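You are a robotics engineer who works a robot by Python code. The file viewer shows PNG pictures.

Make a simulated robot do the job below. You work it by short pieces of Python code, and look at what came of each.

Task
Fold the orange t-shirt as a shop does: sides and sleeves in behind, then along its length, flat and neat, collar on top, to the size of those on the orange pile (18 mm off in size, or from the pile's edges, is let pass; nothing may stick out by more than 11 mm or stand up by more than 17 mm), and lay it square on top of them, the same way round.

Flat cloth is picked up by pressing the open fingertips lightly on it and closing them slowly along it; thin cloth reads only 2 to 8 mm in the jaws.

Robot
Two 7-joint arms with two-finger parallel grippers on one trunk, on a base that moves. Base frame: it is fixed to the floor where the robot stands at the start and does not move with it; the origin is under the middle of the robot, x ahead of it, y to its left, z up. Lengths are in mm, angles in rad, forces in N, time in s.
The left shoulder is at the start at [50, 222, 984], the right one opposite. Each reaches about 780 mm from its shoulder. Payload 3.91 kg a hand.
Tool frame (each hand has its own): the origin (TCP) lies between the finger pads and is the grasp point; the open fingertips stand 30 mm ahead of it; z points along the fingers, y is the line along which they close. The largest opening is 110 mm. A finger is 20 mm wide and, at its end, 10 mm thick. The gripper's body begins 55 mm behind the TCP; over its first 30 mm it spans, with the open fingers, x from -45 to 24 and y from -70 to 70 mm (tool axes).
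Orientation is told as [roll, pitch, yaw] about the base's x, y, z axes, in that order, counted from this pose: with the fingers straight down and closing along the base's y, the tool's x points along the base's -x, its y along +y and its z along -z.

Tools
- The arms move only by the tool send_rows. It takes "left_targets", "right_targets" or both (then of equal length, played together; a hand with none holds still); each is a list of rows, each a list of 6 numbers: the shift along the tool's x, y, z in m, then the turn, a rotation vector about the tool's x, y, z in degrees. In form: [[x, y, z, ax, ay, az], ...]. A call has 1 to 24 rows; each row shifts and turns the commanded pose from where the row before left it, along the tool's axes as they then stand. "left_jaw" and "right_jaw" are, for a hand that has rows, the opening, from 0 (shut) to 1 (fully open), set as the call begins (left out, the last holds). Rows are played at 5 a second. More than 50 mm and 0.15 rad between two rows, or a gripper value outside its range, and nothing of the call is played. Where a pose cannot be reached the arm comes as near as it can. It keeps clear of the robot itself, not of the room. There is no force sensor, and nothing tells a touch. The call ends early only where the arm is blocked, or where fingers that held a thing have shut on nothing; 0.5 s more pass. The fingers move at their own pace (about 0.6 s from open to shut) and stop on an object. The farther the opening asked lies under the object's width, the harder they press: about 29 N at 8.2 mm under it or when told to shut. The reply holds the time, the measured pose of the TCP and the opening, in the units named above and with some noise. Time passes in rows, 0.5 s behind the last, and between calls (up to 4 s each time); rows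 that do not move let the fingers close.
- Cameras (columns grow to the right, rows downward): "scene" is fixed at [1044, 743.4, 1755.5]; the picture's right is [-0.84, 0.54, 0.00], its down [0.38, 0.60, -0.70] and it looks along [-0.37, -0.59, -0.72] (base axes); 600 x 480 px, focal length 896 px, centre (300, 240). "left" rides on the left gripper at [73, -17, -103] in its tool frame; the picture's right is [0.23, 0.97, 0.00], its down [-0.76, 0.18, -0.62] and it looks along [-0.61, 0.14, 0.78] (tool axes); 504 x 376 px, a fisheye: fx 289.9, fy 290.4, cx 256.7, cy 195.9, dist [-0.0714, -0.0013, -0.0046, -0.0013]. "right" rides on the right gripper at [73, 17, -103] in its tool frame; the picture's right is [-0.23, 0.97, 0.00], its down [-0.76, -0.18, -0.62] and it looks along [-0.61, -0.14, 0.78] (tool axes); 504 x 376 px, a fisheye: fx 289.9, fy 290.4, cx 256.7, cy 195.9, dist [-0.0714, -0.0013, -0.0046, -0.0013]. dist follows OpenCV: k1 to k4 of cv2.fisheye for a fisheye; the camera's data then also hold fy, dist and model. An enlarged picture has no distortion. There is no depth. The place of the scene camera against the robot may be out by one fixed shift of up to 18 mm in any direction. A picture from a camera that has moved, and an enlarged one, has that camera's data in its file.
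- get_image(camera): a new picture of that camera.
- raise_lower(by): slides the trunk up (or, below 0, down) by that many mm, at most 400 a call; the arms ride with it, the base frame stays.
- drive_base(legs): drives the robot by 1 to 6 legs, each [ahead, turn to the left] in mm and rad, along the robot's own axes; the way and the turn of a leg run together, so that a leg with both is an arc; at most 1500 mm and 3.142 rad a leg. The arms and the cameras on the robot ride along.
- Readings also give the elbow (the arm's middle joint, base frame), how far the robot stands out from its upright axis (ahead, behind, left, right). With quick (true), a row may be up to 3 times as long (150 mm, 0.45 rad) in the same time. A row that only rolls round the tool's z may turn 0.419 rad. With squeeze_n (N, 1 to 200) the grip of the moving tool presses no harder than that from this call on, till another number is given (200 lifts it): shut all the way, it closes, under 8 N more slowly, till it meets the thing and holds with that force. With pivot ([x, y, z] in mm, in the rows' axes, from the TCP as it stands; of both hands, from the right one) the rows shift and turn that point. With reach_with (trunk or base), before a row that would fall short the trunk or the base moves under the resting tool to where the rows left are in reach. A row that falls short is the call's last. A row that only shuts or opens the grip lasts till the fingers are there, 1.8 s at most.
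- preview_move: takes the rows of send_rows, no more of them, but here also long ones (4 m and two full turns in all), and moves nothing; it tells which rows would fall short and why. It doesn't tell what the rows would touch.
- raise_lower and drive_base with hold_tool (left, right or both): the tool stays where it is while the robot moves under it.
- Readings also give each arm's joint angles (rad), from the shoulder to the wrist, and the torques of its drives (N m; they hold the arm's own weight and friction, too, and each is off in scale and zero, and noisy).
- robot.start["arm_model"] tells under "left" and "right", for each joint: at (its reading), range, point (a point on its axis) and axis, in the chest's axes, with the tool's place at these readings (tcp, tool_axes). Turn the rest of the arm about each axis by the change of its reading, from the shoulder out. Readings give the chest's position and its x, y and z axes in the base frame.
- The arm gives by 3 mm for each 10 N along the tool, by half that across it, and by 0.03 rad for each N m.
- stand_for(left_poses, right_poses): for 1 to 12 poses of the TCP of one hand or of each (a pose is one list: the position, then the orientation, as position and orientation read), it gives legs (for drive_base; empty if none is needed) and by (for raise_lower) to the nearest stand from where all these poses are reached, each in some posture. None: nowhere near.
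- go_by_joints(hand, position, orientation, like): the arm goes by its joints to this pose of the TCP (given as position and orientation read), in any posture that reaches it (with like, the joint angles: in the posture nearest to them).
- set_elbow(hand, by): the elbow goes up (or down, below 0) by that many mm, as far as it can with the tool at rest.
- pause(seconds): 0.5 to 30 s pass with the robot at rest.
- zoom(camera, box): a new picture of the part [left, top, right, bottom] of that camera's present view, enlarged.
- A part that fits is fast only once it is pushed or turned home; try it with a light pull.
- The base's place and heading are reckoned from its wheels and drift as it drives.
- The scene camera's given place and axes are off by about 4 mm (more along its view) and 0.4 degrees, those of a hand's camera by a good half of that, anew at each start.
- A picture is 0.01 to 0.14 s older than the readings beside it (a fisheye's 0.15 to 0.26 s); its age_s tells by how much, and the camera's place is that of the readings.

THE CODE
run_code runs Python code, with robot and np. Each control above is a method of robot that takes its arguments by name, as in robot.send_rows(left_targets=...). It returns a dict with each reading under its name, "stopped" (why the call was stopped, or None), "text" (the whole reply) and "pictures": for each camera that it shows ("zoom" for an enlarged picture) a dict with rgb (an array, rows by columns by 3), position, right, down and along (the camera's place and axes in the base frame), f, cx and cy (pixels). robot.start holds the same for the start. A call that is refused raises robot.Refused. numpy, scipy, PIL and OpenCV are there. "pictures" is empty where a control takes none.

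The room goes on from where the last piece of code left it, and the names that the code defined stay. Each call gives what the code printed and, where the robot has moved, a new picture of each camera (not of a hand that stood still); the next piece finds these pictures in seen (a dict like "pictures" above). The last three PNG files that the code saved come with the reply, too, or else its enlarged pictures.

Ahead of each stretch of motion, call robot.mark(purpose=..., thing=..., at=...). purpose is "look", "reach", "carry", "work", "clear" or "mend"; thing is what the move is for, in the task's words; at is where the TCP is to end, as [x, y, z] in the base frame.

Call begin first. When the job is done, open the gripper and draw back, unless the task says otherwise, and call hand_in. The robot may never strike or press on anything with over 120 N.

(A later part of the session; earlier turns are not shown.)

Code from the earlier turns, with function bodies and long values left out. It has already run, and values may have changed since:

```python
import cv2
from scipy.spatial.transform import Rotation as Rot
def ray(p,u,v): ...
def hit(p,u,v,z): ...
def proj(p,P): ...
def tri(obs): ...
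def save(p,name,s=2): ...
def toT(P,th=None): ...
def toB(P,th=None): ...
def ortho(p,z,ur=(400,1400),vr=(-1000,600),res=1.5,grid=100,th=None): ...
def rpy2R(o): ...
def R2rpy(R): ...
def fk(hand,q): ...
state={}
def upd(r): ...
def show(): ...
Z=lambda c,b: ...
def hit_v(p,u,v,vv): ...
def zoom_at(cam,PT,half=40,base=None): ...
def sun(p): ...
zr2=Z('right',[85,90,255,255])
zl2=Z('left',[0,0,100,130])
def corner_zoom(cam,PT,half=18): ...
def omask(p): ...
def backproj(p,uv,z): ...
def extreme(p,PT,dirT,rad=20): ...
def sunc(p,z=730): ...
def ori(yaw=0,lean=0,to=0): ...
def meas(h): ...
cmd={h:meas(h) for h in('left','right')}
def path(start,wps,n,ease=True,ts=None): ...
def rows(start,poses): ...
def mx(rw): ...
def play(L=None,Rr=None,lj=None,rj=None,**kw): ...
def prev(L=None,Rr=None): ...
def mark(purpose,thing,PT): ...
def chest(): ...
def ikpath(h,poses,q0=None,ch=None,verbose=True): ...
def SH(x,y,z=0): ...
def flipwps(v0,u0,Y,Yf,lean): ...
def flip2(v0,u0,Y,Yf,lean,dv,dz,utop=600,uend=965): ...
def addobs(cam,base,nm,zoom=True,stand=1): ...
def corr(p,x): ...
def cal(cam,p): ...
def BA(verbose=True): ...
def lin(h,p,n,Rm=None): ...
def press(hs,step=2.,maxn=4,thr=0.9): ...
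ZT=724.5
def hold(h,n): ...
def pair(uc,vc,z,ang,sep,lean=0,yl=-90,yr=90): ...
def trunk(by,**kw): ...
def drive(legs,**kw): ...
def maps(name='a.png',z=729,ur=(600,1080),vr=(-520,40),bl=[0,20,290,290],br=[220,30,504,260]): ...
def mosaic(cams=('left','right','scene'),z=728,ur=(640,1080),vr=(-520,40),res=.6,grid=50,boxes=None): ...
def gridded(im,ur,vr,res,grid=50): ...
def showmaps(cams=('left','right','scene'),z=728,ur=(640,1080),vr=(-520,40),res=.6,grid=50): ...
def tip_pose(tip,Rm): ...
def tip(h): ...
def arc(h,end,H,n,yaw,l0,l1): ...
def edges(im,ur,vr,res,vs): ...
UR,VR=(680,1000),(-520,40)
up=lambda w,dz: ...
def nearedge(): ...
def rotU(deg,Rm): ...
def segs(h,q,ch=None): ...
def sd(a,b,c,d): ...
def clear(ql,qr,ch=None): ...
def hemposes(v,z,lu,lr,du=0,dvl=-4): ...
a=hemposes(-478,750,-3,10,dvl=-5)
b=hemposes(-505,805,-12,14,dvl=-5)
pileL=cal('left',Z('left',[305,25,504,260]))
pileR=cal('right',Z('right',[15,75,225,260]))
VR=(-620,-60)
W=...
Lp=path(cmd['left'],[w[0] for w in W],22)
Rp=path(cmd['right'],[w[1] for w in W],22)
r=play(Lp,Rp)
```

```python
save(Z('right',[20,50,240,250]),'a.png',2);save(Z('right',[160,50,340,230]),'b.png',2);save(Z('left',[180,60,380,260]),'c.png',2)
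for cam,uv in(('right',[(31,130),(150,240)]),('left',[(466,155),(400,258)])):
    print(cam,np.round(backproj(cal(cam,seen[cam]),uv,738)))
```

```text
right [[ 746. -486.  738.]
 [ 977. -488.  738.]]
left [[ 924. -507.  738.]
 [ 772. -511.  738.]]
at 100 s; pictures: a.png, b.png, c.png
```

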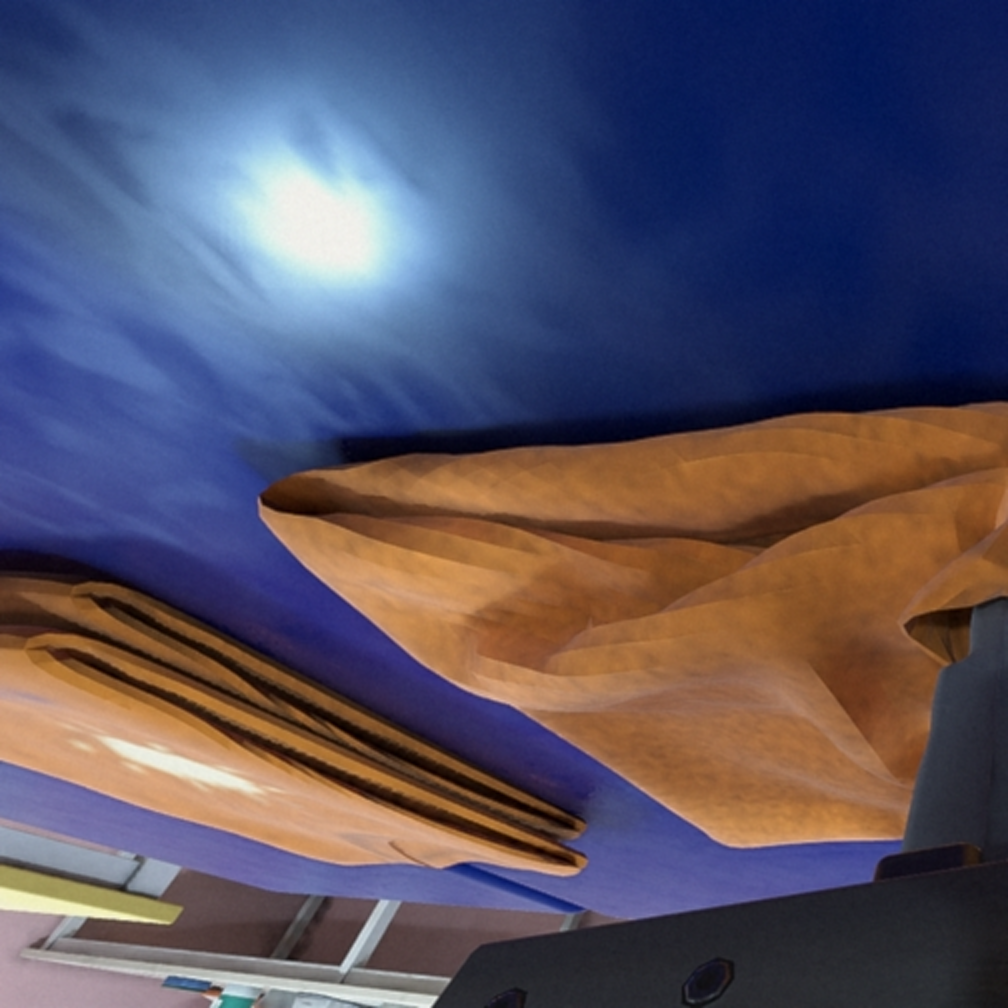

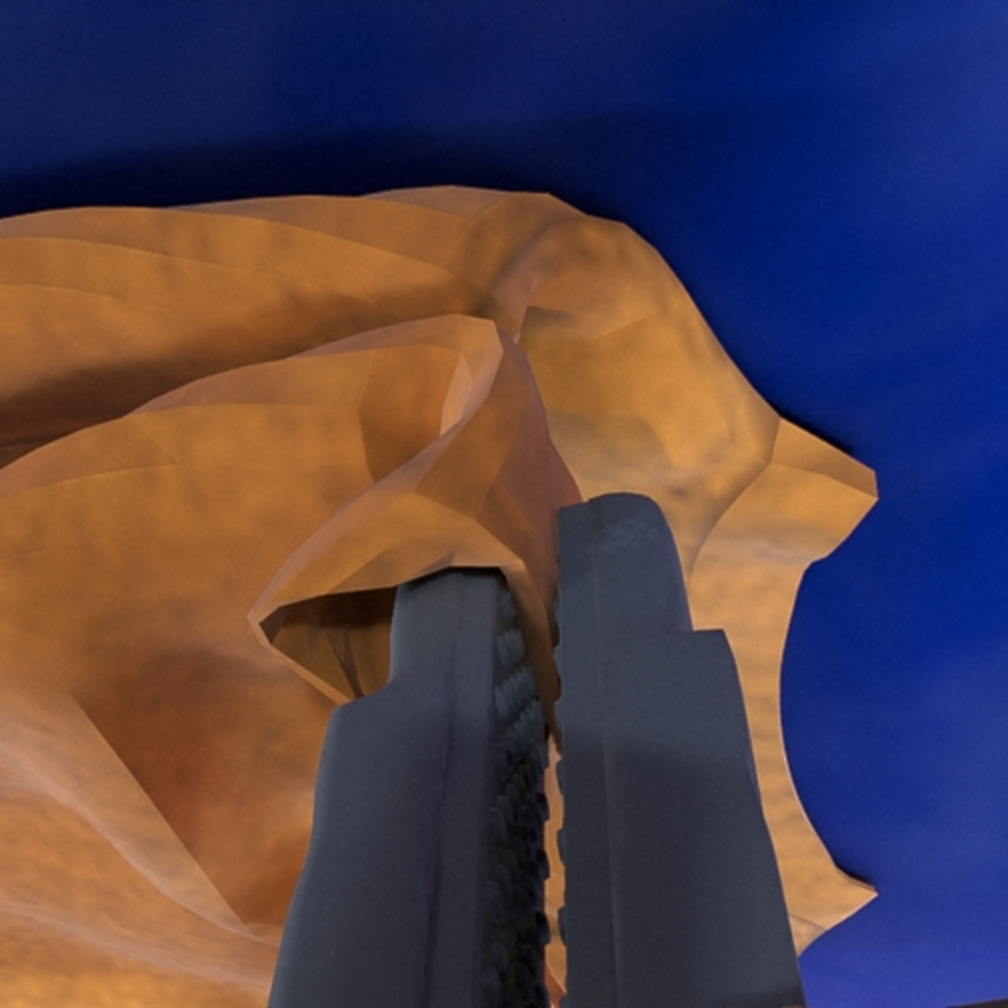

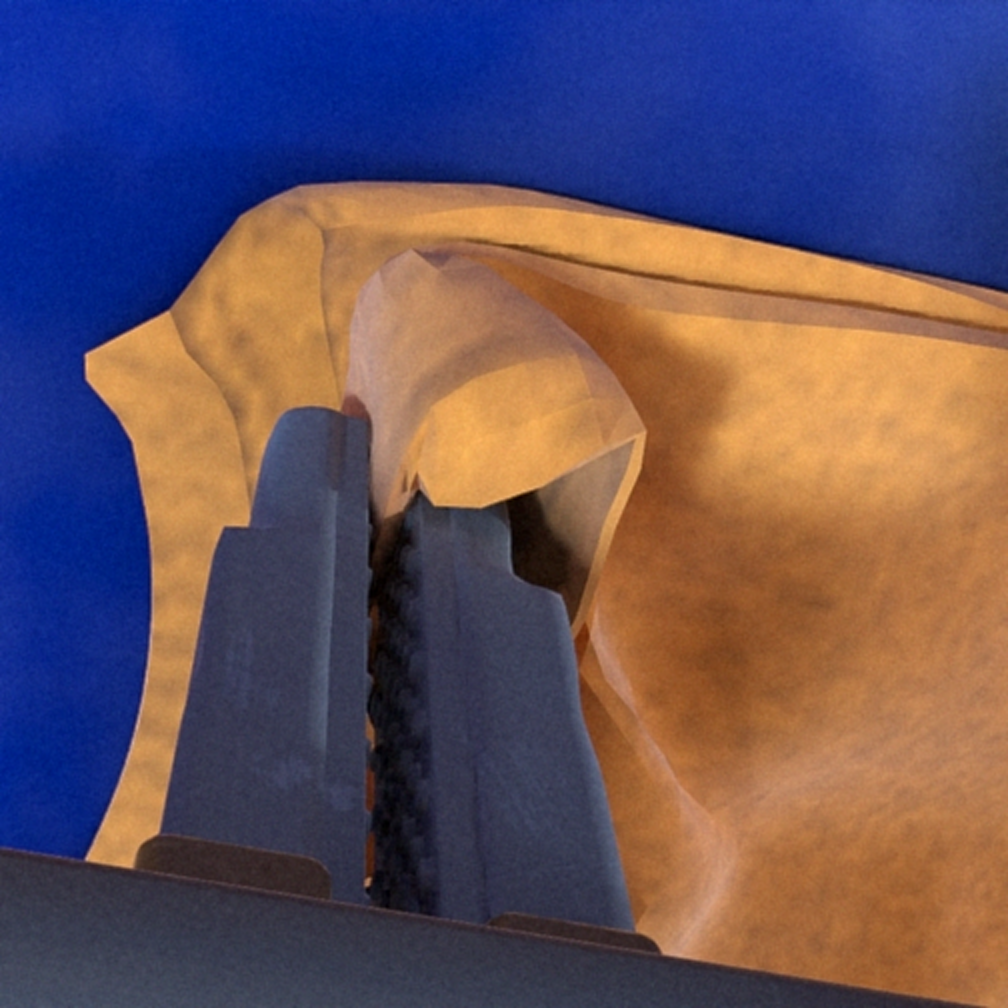

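```python
W=[hemposes(v,z,lu,lr,dvl=0) for v,z,lu,lr in [(-287,756,-6,20),(-272,753,8,18),(-222,751,13,18),(-216,780,13,18),(-300,850,0,18)]]
ts=[0,2,4.5,11,13,18]
Lp=path(cmd['left'],[w[0] for w in W],18,ease=False,ts=ts);Rp=path(cmd['right'],[w[1] for w in W],18,ease=False,ts=ts)
print(mx(rows(cmd['left'],Lp)))
r=prev(Lp,Rp);assert 'every row' in r['text']
mark('clear','orange t-shirt',W[-1][0][0])
r=play(Lp,Rp,lj=30,rj=30)
save(Z('left',[150,60,430,260]),'a.png',2);save(Z('right',[90,40,370,260]),'b.png',2);save(Z('scene',[0,270,220,480]),'c.png',1.6)
```

```text
(np.float64(29.8), np.float64(0.098))
every row is in reach
left T [ 907.8 -299.9  879.8] err [ 0.8  0.1 -0.2] ang 0.13 w 29.7 tq [14.39, 0.07, 6.25, 1.7, 0.01, 0.04, 0.05]
right T [ 768.6 -300.5  878.9] err [ 0.9 -0.5  0.4] ang 0.17 w 30.4 tq [9.69, 1.3, 7.65, -1.83, -0.32, -0.21, -0.06]
at 105 s; pictures: scene, right, left, a.png, b.png, c.png
```

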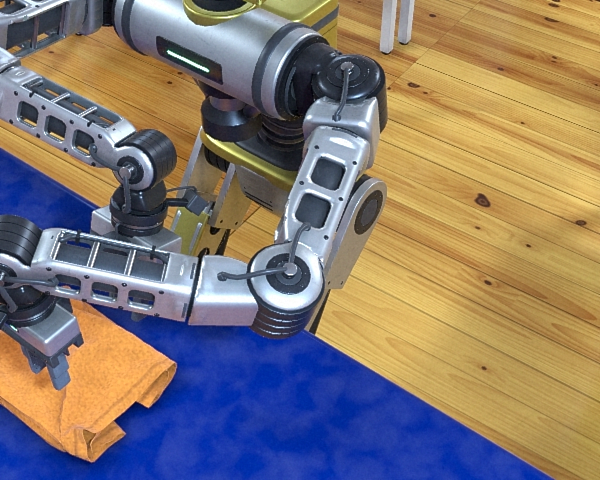

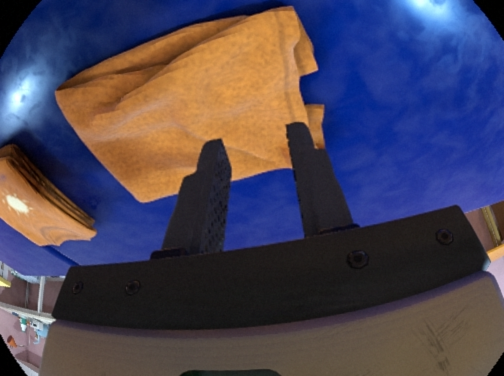

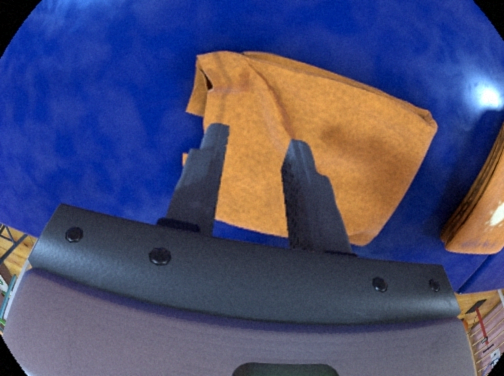

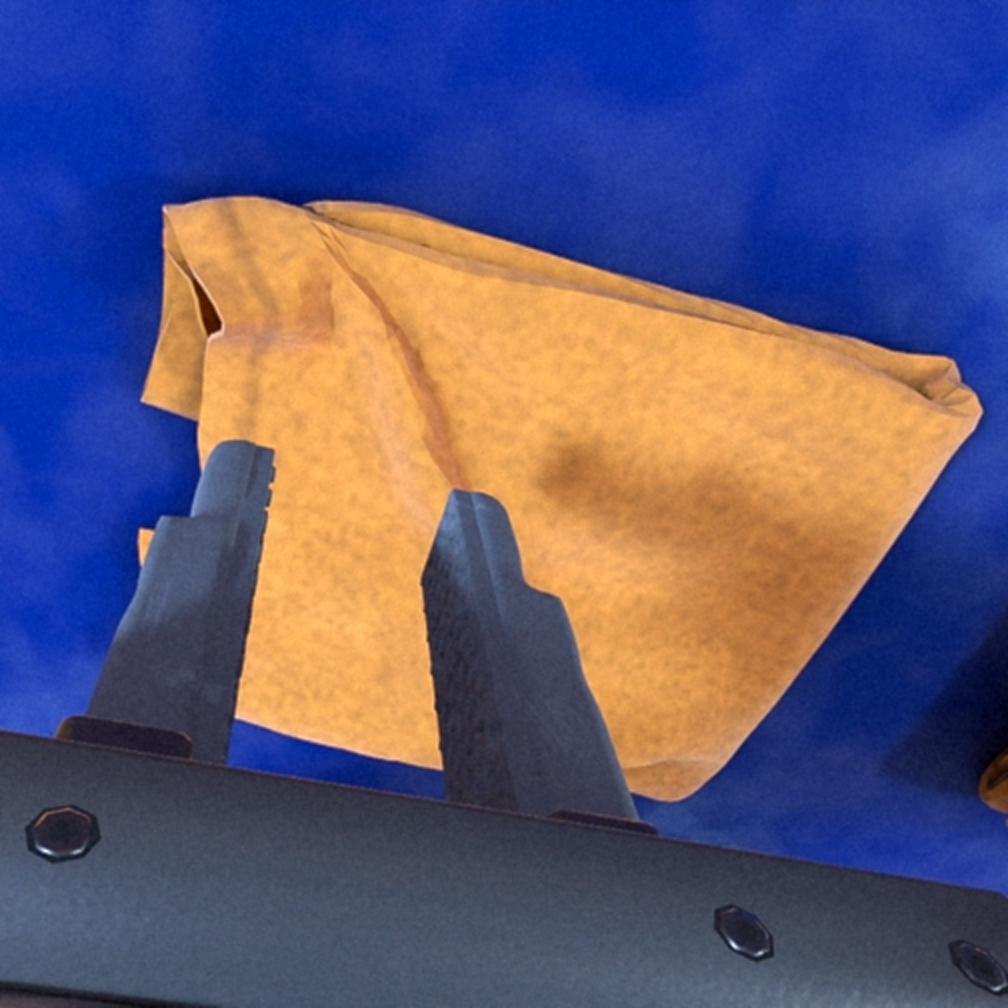

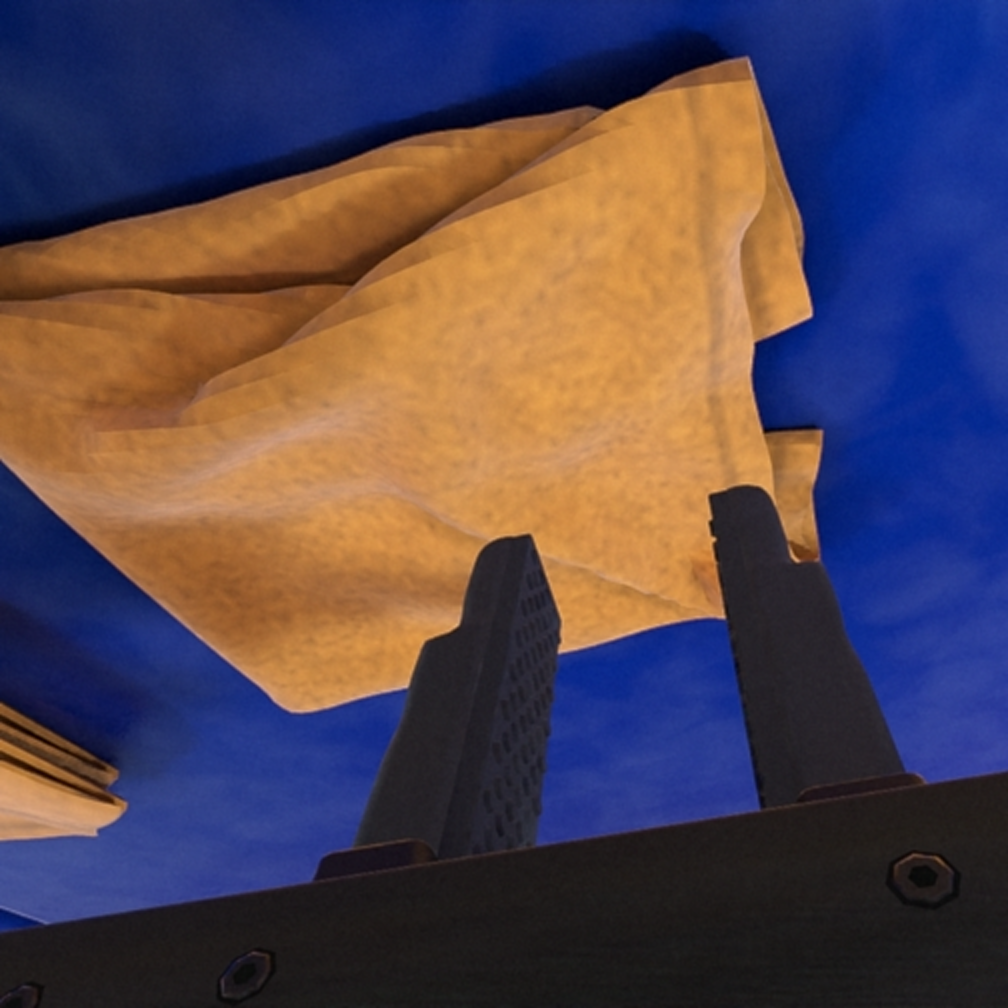

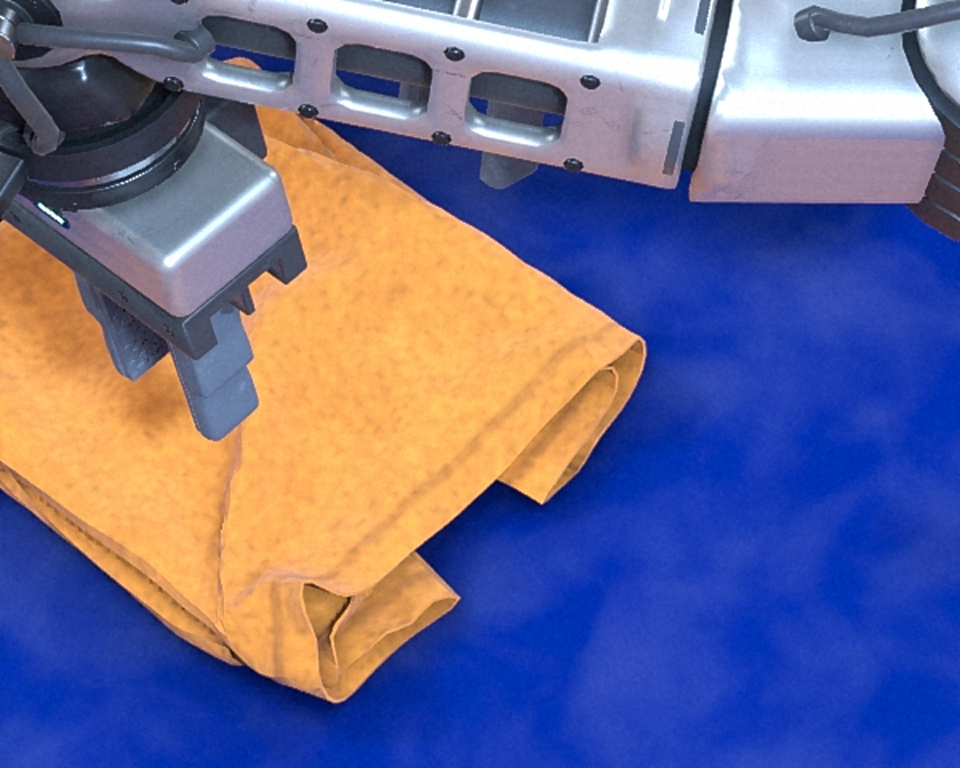

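```python
UR,VR=(690,990),(-560,-180)
ms=showmaps(z=736,ur=UR,vr=VR,res=.42,grid=20)
```

```text
at 105 s; pictures: m_left.png, m_right.png, m_scene.png
```

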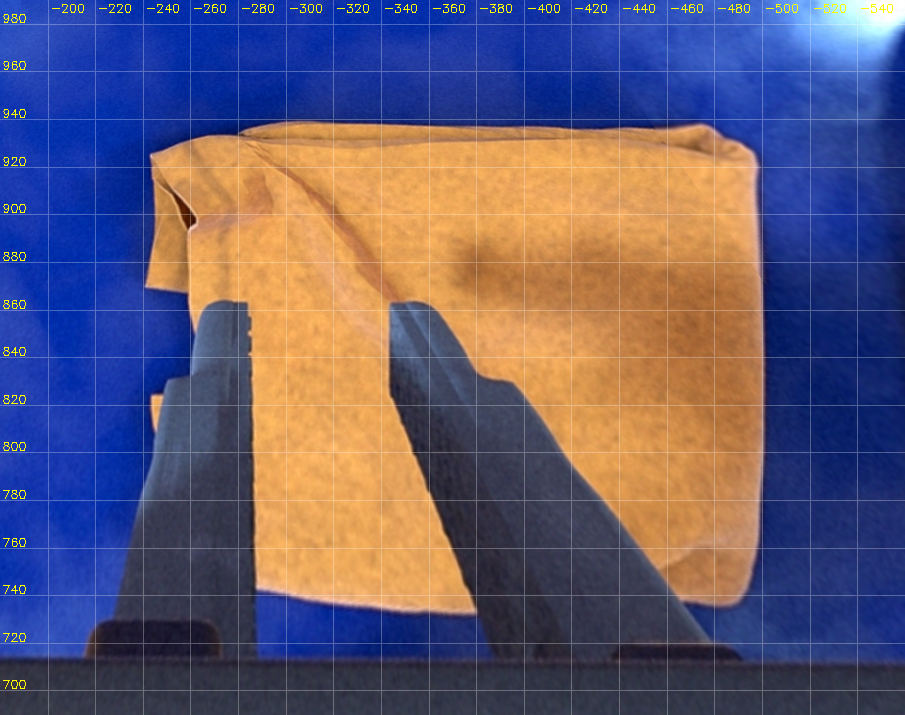

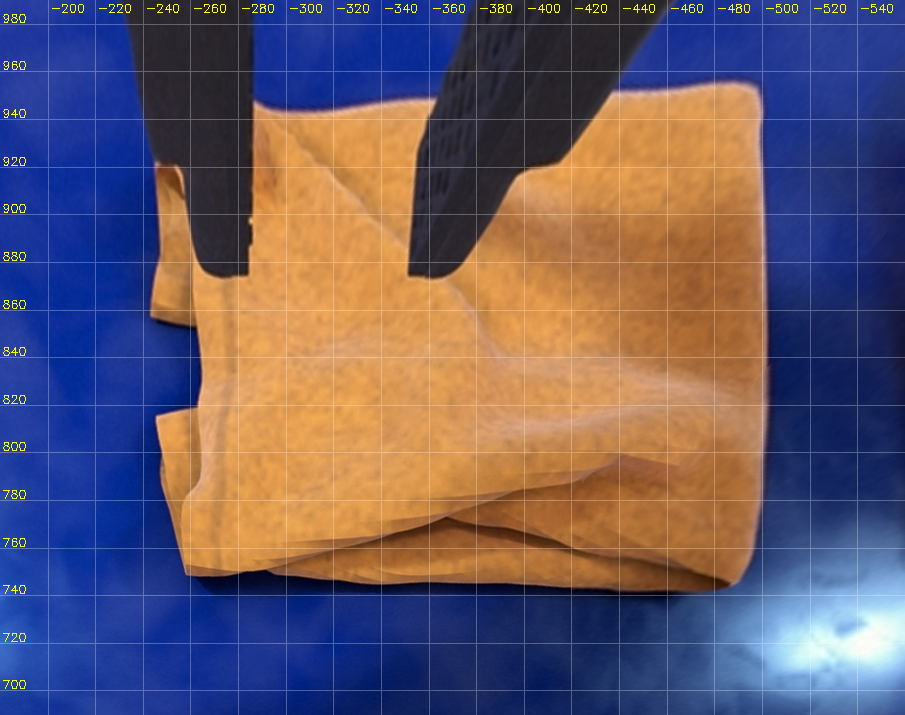

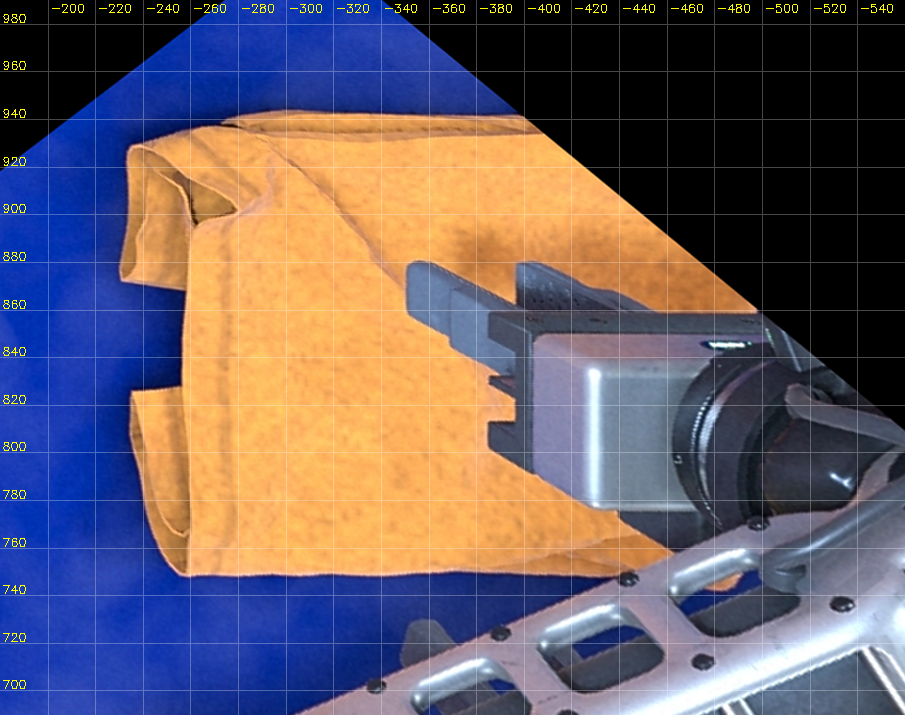

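```python
print('cL',np.round(toT(tri([(pileL,487/2,553/2),(cal('right',zr2),874/2,833/2),(cal('left',zl2),262/2,974/2)])[0]),1))
print('cR',np.round(toT(tri([(pileL,644/2,601/2),(pileR,773/2,779/2),(cal('right',zr2),622/2,883/2)])[0]),1))
def sunc2(p,box):
    q=dict(p);im=np.zeros_like(p['rgb']);x0,y0,x1,y1=[int(t/2) for t in box];sub=p['rgb'][y0:y1,x0:x1];m=sub[...,2]>130;im[y0:y1,x0:x1][m]=255
    q['rgb']=cv2.morphologyEx(im,cv2.MORPH_OPEN,np.ones((3,3)));return sunc(q,757)
print('sun',np.round(toT(tri([(pileL,*sunc2(pileL,(330,800,450,900))),(pileR,*sunc2(pileR,(560,550,740,665)))])[0]),1))
k=dict(ur=(730,1040),vr=(-850,-570),res=.55,grid=20)
save(np.hstack([ortho(pileL,752,**k),ortho(pileR,752,**k)]),'a.png',1)
PA=2.6;PC=np.array([765,-712.5])
def carry(uc,vc,z,ang,lean,lr=0,sep=130):
    """fold line centre at fingertips; ang = heading of the packet's open end (90 = left, 0 = away); lean>0 points the fingers to the open end"""
    a=np.radians(ang);d=np.array([-np.sin(a),np.cos(a),0])*sep/2;c=np.array([uc,vc,z],float);Rz=Rot.from_euler('z',ang,degrees=True).as_matrix()
    return c,d,Rz
# at the pick the chest is underneath; it has to face away from me when hanging, so the hands turn +90 (left far -> left, right near -> right)
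def cp(uc,vc,z,turn,lean,lr=0,sep=130,ll=0):
    Rz=Rot.from_euler('z',turn,degrees=True).as_matrix();c=np.array([uc,vc,z],float);d=Rz@np.array([sep/2,0,0])
    return tip_pose(c+d,Rz@rotU(-lean,ori(-180,ll,180))),tip_pose(c-d,Rz@rotU(-lean,ori(0,lr,0)))
cplan=[cp(842,-490,780,0,0,8),cp(842,-490,731,0,0,8),cp(842,-440,850,0,0,14),cp(842,-420,1000,5,10,16),cp(900,-560,1030,45,30,12),cp(1025,-701,1020,92.6,45,6),cp(900,-706,890,92.6,40,6),cp(775,-712,773,92.6,25,6),cp(735,-714,775,92.6,0,6)]
c,C=chest();b=toT(list(state['robot x, y, heading'][:2])+[0])
for yw in (-15,-22,-30):
    Rz=Rot.from_euler('z',yw,degrees=True).as_matrix();ch=(c,Rz@C)
    ol=ikpath('left',[p[0] for p in cplan],ch=ch,verbose=False);orr=ikpath('right',[p[1] for p in cplan],ch=ch,verbose=False)
    print('yaw',yw)
    for a,bb in zip(ol,orr): print(round(a[1],1),round(bb[1],1),clear(a[0],bb[0],ch),np.round(a[0],2),np.round(bb[0],2))
```

```text
cL [1007.2 -645.3  752.7]
cR [1011.8 -751.   752.8]
sun [ 857.3 -704.5  757.6]
yaw -15
0.0 0.0 [270, 147, 134] [ 1.27  0.25 -1.29  1.31  1.24 -1.69 -1.88] [ 1.67  0.24 -1.86  1.88  1.44 -1.27  1.4 ]
0.0 0.0 [269, 147, 134] [ 1.2   0.24 -1.33  1.26  1.18 -1.59 -1.9 ] [ 1.58  0.21 -1.93  1.83  1.33 -1.2   1.42]
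0.0 0.0 [258, 167, 137] [ 1.43  0.43 -1.32  1.49  1.43 -1.75 -1.84] [ 1.79  0.11 -1.73  1.89  1.49 -1.36  1.53]
0.0 0.0 [256, 175, 138] [ 1.76  0.57 -1.3   1.51  1.75 -1.78 -1.79] [ 2.06 -0.01 -1.5   1.68  1.76 -1.68  1.31]
0.0 0.0 [397, 172, 136] [ 1.76  0.41 -1.29  1.51  1.44 -1.51 -0.99] [ 2.09  0.48 -1.62  1.84  1.5  -1.58  0.23]
0.1 0.0 [403, 152, 133] [ 1.83 -0.37 -1.57  0.51  1.05 -1.44 -0.38] [ 1.76  0.62 -1.48  1.13  1.58 -1.03 -1.39]
0.0 0.0 [425, 152, 133] [ 1.64 -0.23 -1.64  1.2   0.98 -1.63  0.16] [ 1.59  1.04 -1.59  1.78  1.37 -0.89 -1.11]
0.0 0.0 [416, 152, 133] [ 1.37 -0.29 -1.66  1.33  0.99 -1.66  0.37] [ 1.45  1.26 -1.73  2.02  1.29 -0.91 -1.06]
0.0 0.0 [422, 152, 133] [ 1.31 -0.25 -1.48  1.24  1.28 -1.63  0.2 ] [ 1.54  1.1  -1.73  1.85  1.6  -1.35 -1.14]
yaw -22
0.0 0.0 [274, 152, 134] [ 1.23  0.44 -1.25  1.47  1.25 -1.7  -1.79] [ 1.65  0.1  -1.83  1.77  1.46 -1.27  1.31]
0.0 0.0 [275, 151, 134] [ 1.16  0.43 -1.29  1.42  1.19 -1.61 -1.82] [ 1.56  0.08 -1.91  1.72  1.36 -1.2   1.32]
0.0 0.0 [252, 171, 137] [ 1.41  0.62 -1.3   1.63  1.45 -1.76 -1.77] [ 1.77 -0.01 -1.71  1.79  1.49 -1.36  1.43]
0.0 0.0 [248, 178, 138] [ 1.76  0.76 -1.3   1.64  1.78 -1.79 -1.72] [ 2.06 -0.13 -1.47  1.58  1.73 -1.67  1.22]
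0.0 0.0 [394, 172, 136] [ 1.77  0.59 -1.29  1.64  1.44 -1.54 -0.92] [ 2.06  0.33 -1.59  1.72  1.5  -1.53  0.16]
0.0 0.0 [432, 152, 133] [ 1.82 -0.11 -1.56  0.84  1.   -1.55 -0.24] [ 1.73  0.39 -1.42  0.92  1.59 -1.04 -1.51]
0.0 0.0 [433, 152, 133] [ 1.63 -0.06 -1.63  1.35  0.97 -1.7   0.24] [ 1.55  0.84 -1.53  1.65  1.38 -0.91 -1.17]
0.0 0.0 [427, 152, 133] [ 1.38 -0.15 -1.66  1.45  1.01 -1.69  0.47] [ 1.42  1.06 -1.66  1.92  1.31 -0.95 -1.11]
0.0 0.0 [434, 152, 133] [ 1.3  -0.09 -1.45  1.38  1.27 -1.66  0.3 ] [ 1.5   0.9  -1.68  1.73  1.6  -1.38 -1.18]
yaw -30
0.0 0.0 [270, 155, 134] [ 1.19  0.65 -1.21  1.64  1.27 -1.7  -1.71] [ 1.63 -0.05 -1.81  1.64  1.48 -1.28  1.19]
0.0 0.0 [274, 155, 134] [ 1.11  0.64 -1.25  1.59  1.21 -1.6  -1.73] [ 1.54 -0.08 -1.89  1.59  1.39 -1.2   1.2 ]
0.0 0.0 [238, 174, 137] [ 1.37  0.84 -1.26  1.78  1.47 -1.76 -1.7 ] [ 1.73 -0.15 -1.67  1.67  1.48 -1.37  1.32]
0.0 0.0 [231, 181, 138] [ 1.77  0.97 -1.28  1.77  1.81 -1.81 -1.66] [ 2.07 -0.26 -1.45  1.47  1.72 -1.64  1.11]
0.0 0.0 [384, 172, 136] [ 1.78  0.79 -1.28  1.78  1.45 -1.58 -0.85] [ 2.05  0.16 -1.58  1.59  1.5  -1.48  0.08]
0.0 0.0 [428, 151, 133] [ 1.81  0.14 -1.54  1.09  0.96 -1.67 -0.14] [ 1.73  0.07 -1.36  0.57  1.65 -1.05 -1.71]
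0.0 0.0 [428, 152, 133] [ 1.67  0.13 -1.67  1.51  1.02 -1.74  0.35] [ 1.52  0.6  -1.48  1.49  1.41 -0.93 -1.26]
0.0 0.0 [421, 152, 133] [ 1.43  0.01 -1.69  1.59  1.06 -1.7   0.59] [ 1.4   0.84 -1.62  1.78  1.34 -0.98 -1.18]
0.0 0.0 [432, 152, 133] [ 1.33  0.09 -1.49  1.53  1.33 -1.62  0.42] [ 1.49  0.68 -1.65  1.58  1.6  -1.41 -1.25]
at 105 s; pictures: a.png
```

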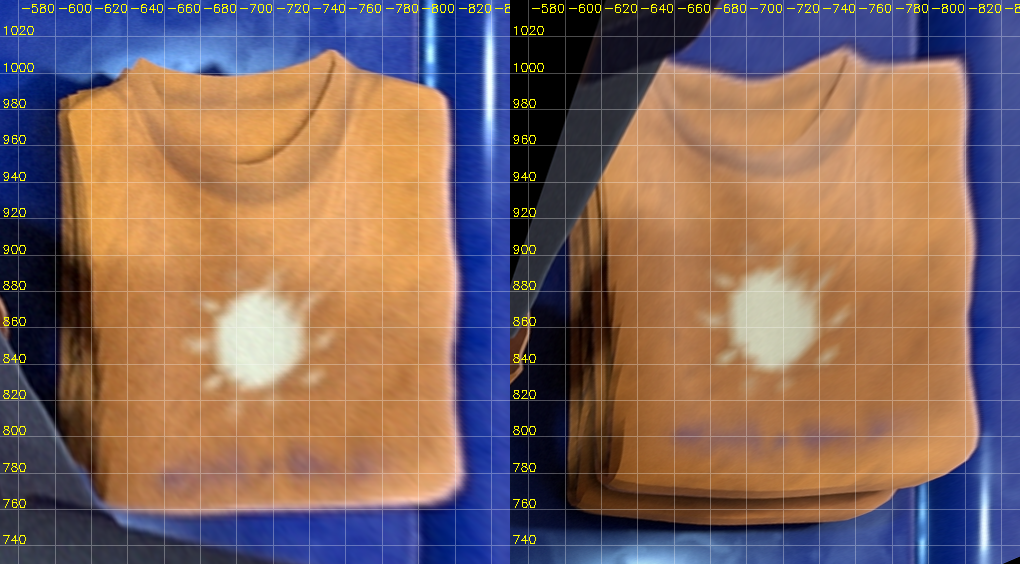

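```python
mark('reach','orange t-shirt',[907,-490,761])
drive([[-12,-0.384]])
```

```text
left [ 909.  -311.9  879.5] [ 0.6  0.2 -0.5] 29.7
right [ 769.9 -309.1  878.6] [ 0.7 -0.4  0.1] 30.4
base [ 407.6 -398.6] -0.028
clock: 106.9
left_position: [960.8, 22.1, 879.5]
left_orientation: [-0.002, -0.002, -2.815]
left_width: 29.7
left_joint angles: [1.374, 0.421, -1.225, 1.457, 1.358, -1.81, -2.161]
left_joint torques: [14.42, -0.23, 5.96, 1.72, 0.09, -0.01, 0.06]
left_elbow: [726.0, 177.0, 1006.0]
right_position: [829.3, -23.5, 878.6]
right_orientation: [0.002, -0.314, 0.328]
right_width: 30.4
right_joint angles: [1.794, -0.084, -1.735, 1.733, 1.454, -1.429, 1.831]
right_joint torques: [9.9, 1.67, 8.09, -1.3, -0.39, -0.09, -0.03]
right_elbow: [901.0, -296.0, 1116.0]
trunk travel left (down, up): [-296.0, 186.0]
robot x, y, heading: [520.4, -232.9, 0.325]
stands out: [600.0, 290.0, 400.0, 290.0]
chest position: [523.3, -236.5, 1054.1]
chest axes: [[0.9468, 0.3218, 0.0], [-0.3218, 0.9468, 0.0], [0.0, 0.0, 1.0]]
stopped in leg 1: the robot was blocked (the scanner: something stands in the base's way); the commanded pose is now the measured one
at 107 s; pictures: scene, right, left
```

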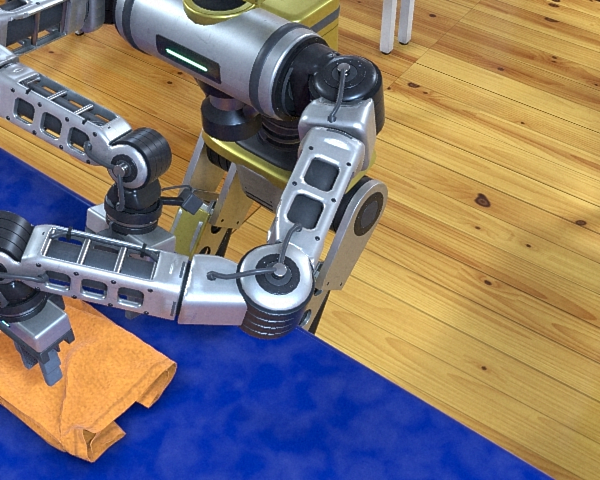

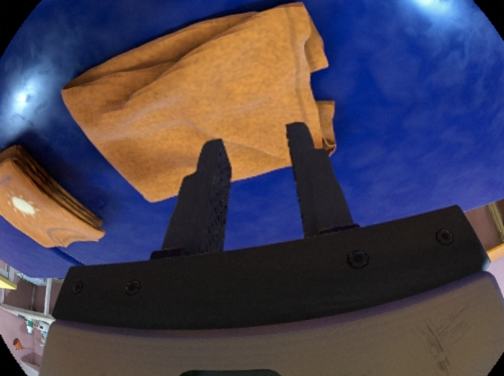

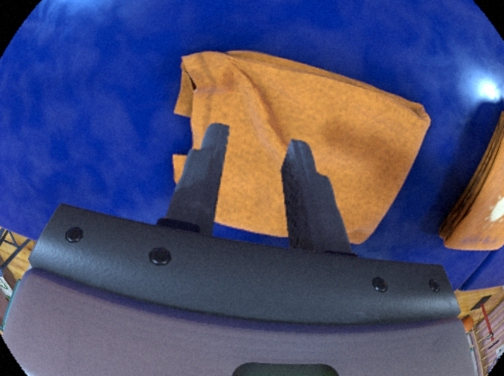

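```python
for h in cmd: cmd[h]=meas(h)
mark('reach','orange t-shirt',[907,-490,761])
drive([[-40,0.028],[-172,0.9],[-172,-0.9],[328,0]])
```

```text
left [ 887.2 -428.7  879.4] [ 0.1 -0.  -0.1] 29.7
right [ 748.  -433.1  878.6] [-0.1  0.1  0. ] 30.4
base [ 390.7 -546.8] 0.024
at 114 s; pictures: scene, right, left
```

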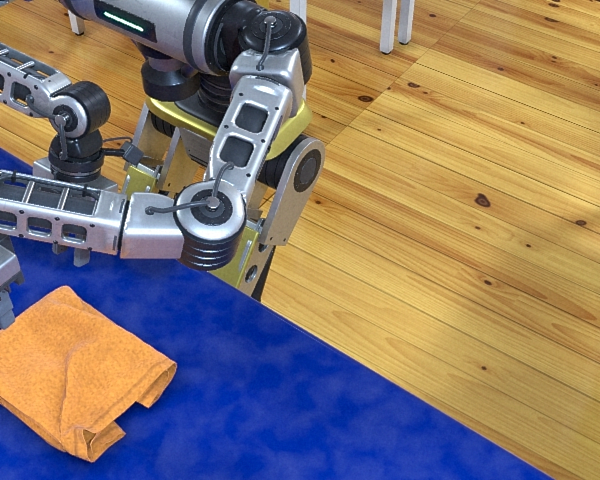

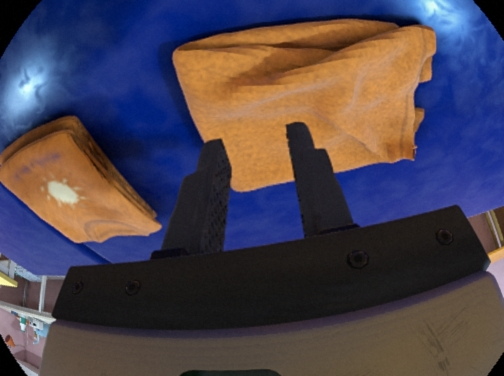

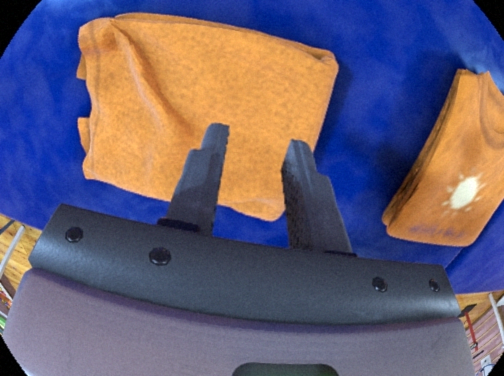

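```python
pileL2=cal('left',Z('left',[370,40,504,260]));pileR2=cal('right',Z('right',[0,100,175,260]))
save(pileL2,'a.png',2);save(pileR2,'b.png',2)
pkL=cal('left',Z('left',[60,0,360,240]));pkR=cal('right',Z('right',[160,0,450,210]))
k=dict(ur=(700,980),vr=(-540,-210),res=.5,grid=20)
save(np.hstack([ortho(pkL,740,**k),ortho(pkR,740,**k)]),'c.png',1)
```

```text
at 114 s; pictures: a.png, b.png, c.png
```

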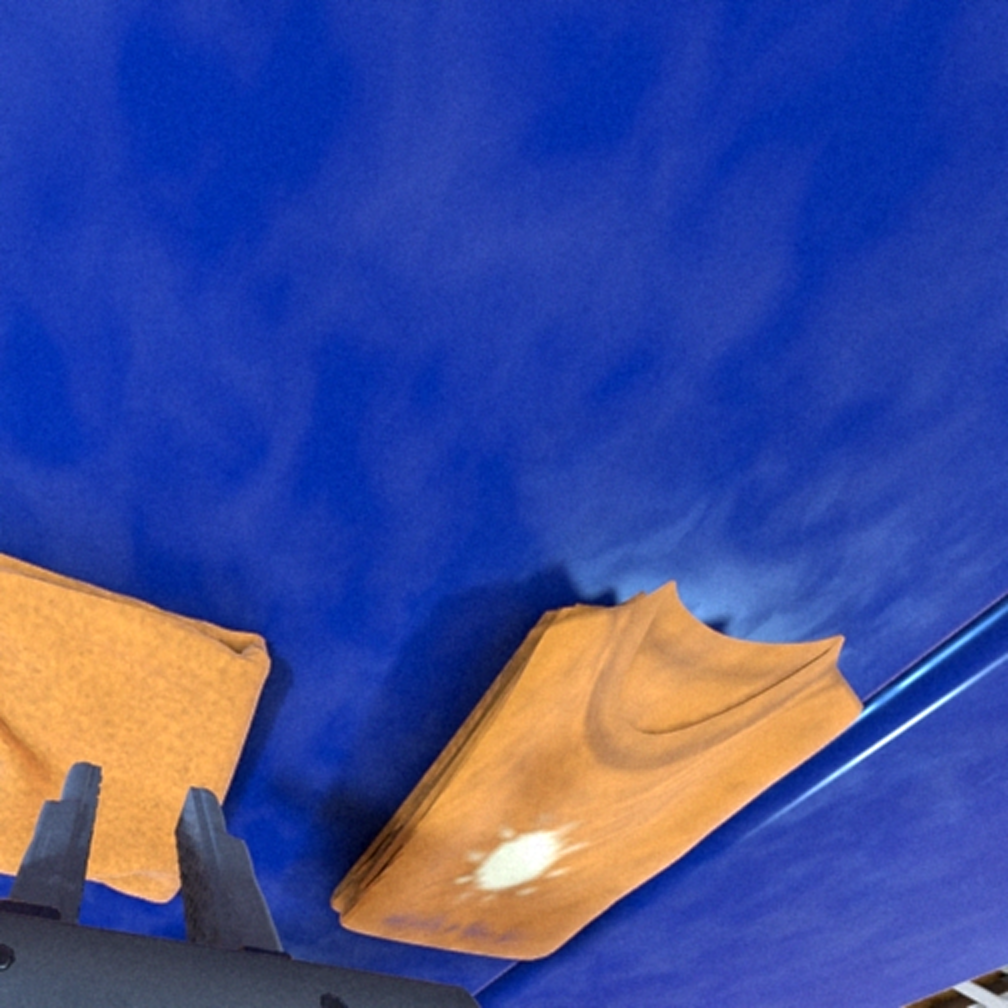

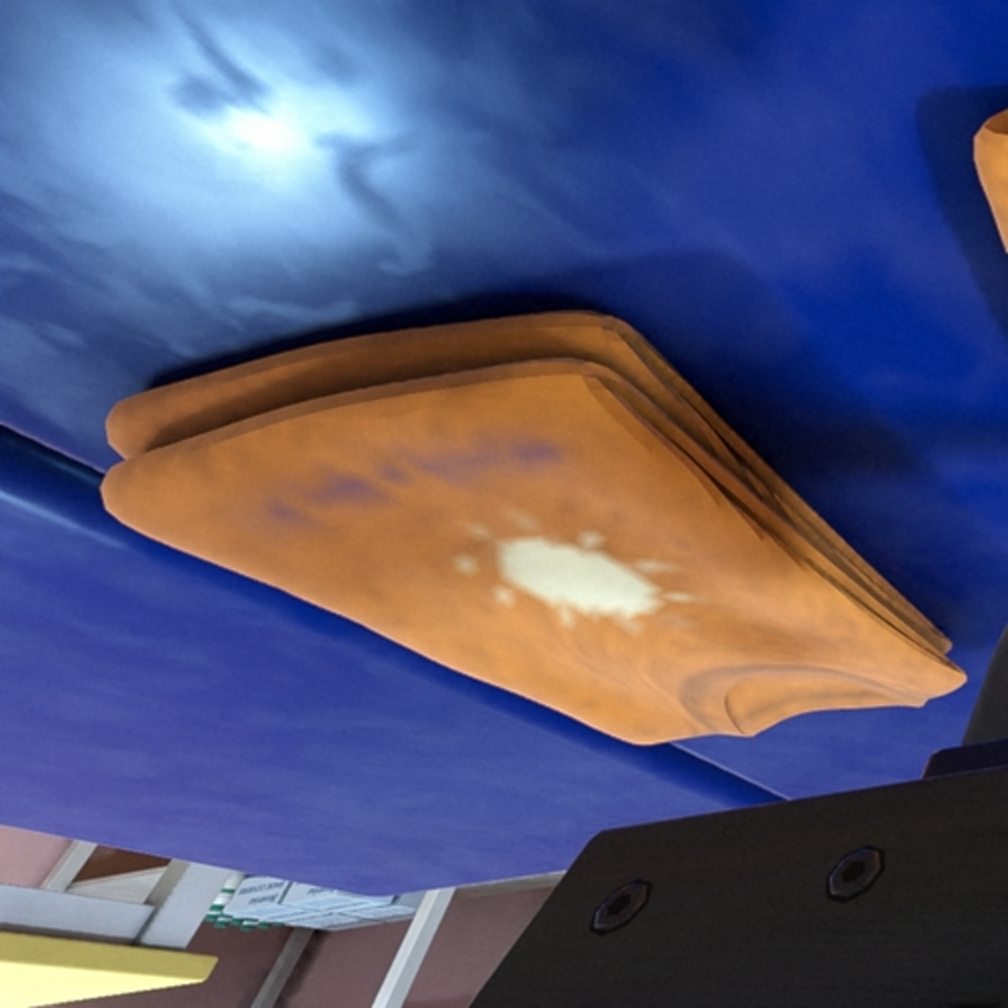

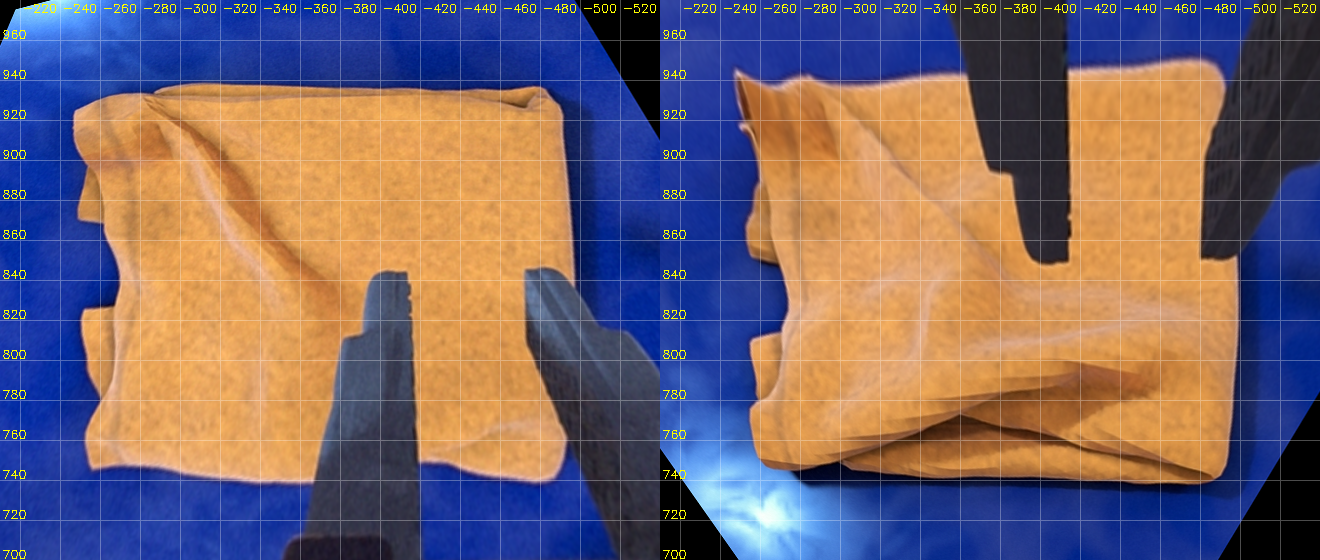

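```python
cL=toT(tri([(pileL2,671/2,581/2),(pileR2,925/2,706/2)])[0]);cR=toT(tri([(pileL2,841/2,636/2),(pileR2,751/2,737/2)])[0])
sn=toT(tri([(pileL2,*sunc2(pileL2,(450,815,590,900))),(pileR2,*sunc2(pileR2,(490,525,680,630)))])[0]);print(np.round([cL,cR,sn],1))
def hmap(ps,ur,vr,zs,res=1.,win=17):
    cost=[]
    for z in zs:
        g=[]
        for p in ps:
            im=ortho(p,z,ur,vr,res,0).astype(np.float32)[...,:2].mean(2);im=cv2.GaussianBlur(im,(0,0),.8)-cv2.GaussianBlur(im,(0,0),3.5);g.append(im)
        f=lambda x:cv2.blur(x,(win,win));s=0;k=0
        for i in range(len(g)):
            for j in range(i): s=s+f(g[i]*g[j])/np.sqrt(f(g[i]**2)*f(g[j]**2)+1e-3);k+=1
        cost.append(s/k)
    cost=np.array(cost);return np.array(zs)[cost.argmax(0)],cost.max(0)
pk2L=cal('left',Z('left',[170,20,350,200]));pk2R=cal('right',Z('right',[165,10,345,190]))
H,Q=hmap([pk2L,pk2R],(740,940),(-505,-300),np.arange(725,770,.7),win=21)
print('     ',np.arange(-310,-500,-15))
for u in range(925,745,-15): print(u,' '.join('%4d'%(H[940-u,-300-v]-ZT) if Q[940-u,-300-v]>.45 else '   .' for v in range(-310,-500,-15)))
```

```text
[[1005.8 -648.   753.3]
 [1010.4 -755.4  752.1]
 [ 857.3 -710.1  756.5]]
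      [-310 -325 -340 -355 -370 -385 -400 -415 -430 -445 -460 -475 -490]
925    .    .    .   20    .   41   37    .   22   23   24   23   25
910    .    .    .    .    .    .    .    .    .    .    .   31   32
895    .    .    .    .    .    .    .    .    .    .    .    .    .
880    .    .    .    .    .    .    .    .    .   20    .    .    .
865    .   29    .    .    .    .    .    .    .   19    .    .    .
850    .   25    .    .    .    .    .   45    .    .    .    .    1
835    .   21    .    .    .    .   43   45   44    .    .    .    .
820    .   16    .    .    .    .    .    .    .    .    .    .    .
805    .   11    .   13    .    .    .    .    .    .    .    .    .
790    .   10   45   11    .    .    .    .   42    .    .    .    .
775    .    5   43   43   43    .    .    .    .    .    .    .    .
760    .    0   36   37    .    .    .    .    .    .    .    .    .
at 114 s; pictures: 289_zoom.png, 290_zoom.png
```

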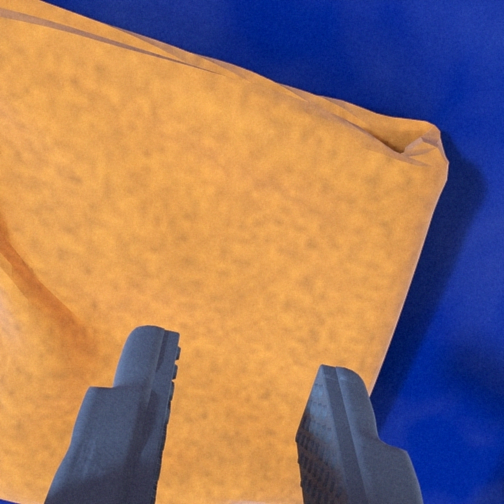

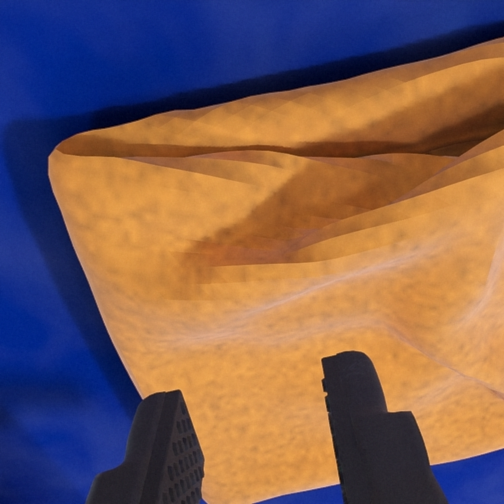

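```python
def nose(z,lr=8): return tip_pose([904,-484.5,z],ori(-180)),tip_pose([774,-487.5,z+.7],ori(0,lr,0))
a=nose(790,10);b=nose(762)
Lp=path(cmd['left'],[a[0],b[0]],8);Rp=path(cmd['right'],[a[1],b[1]],8)
# look ahead over the carry
PA=2.8
cplan=[cp(839,-486,731,0,0,8),cp(839,-440,850,0,0,14),cp(839,-420,1000,5,10,16),cp(900,-560,1030,45,30,12),cp(1025,-706,1020,92.8,45,6),cp(900,-712,890,92.8,40,6),cp(775,-718,773,92.8,20,6),cp(735,-720,775,92.8,-8,6)]
r=prev(Lp+[p[0] for p in cplan],Rp+[p[1] for p in cplan]);assert 'every row' in r['text']
mark('reach','orange t-shirt',nose(731.5)[0][0])
r=play(Lp,Rp,lj=30,rj=30)
k=dict(ur=(720,970),vr=(-540,-420),res=.3,grid=10)
a=ortho(cal('left',Z('left',[140,20,400,260])),738,**k);b=ortho(cal('right',Z('right',[120,20,400,260])),738,**k)
save(np.hstack([a,b]),'a.png',1)
```

```text
every row is in reach
left T [ 904.6 -484.7  792.4] err [ 0.6 -0.2  0.4] ang 0.21 w 29.7 tq [14.31, -0.27, 5.74, 2.44, 0.0, 0.09, 0.04]
right T [ 770.1 -487.5  793.1] err [ 0.3 -0.   0.7] ang 0.28 w 30.4 tq [10.11, 0.79, 7.73, -0.09, -0.32, 0.07, 0.0]
at 116 s; pictures: scene, right, left, a.png
```

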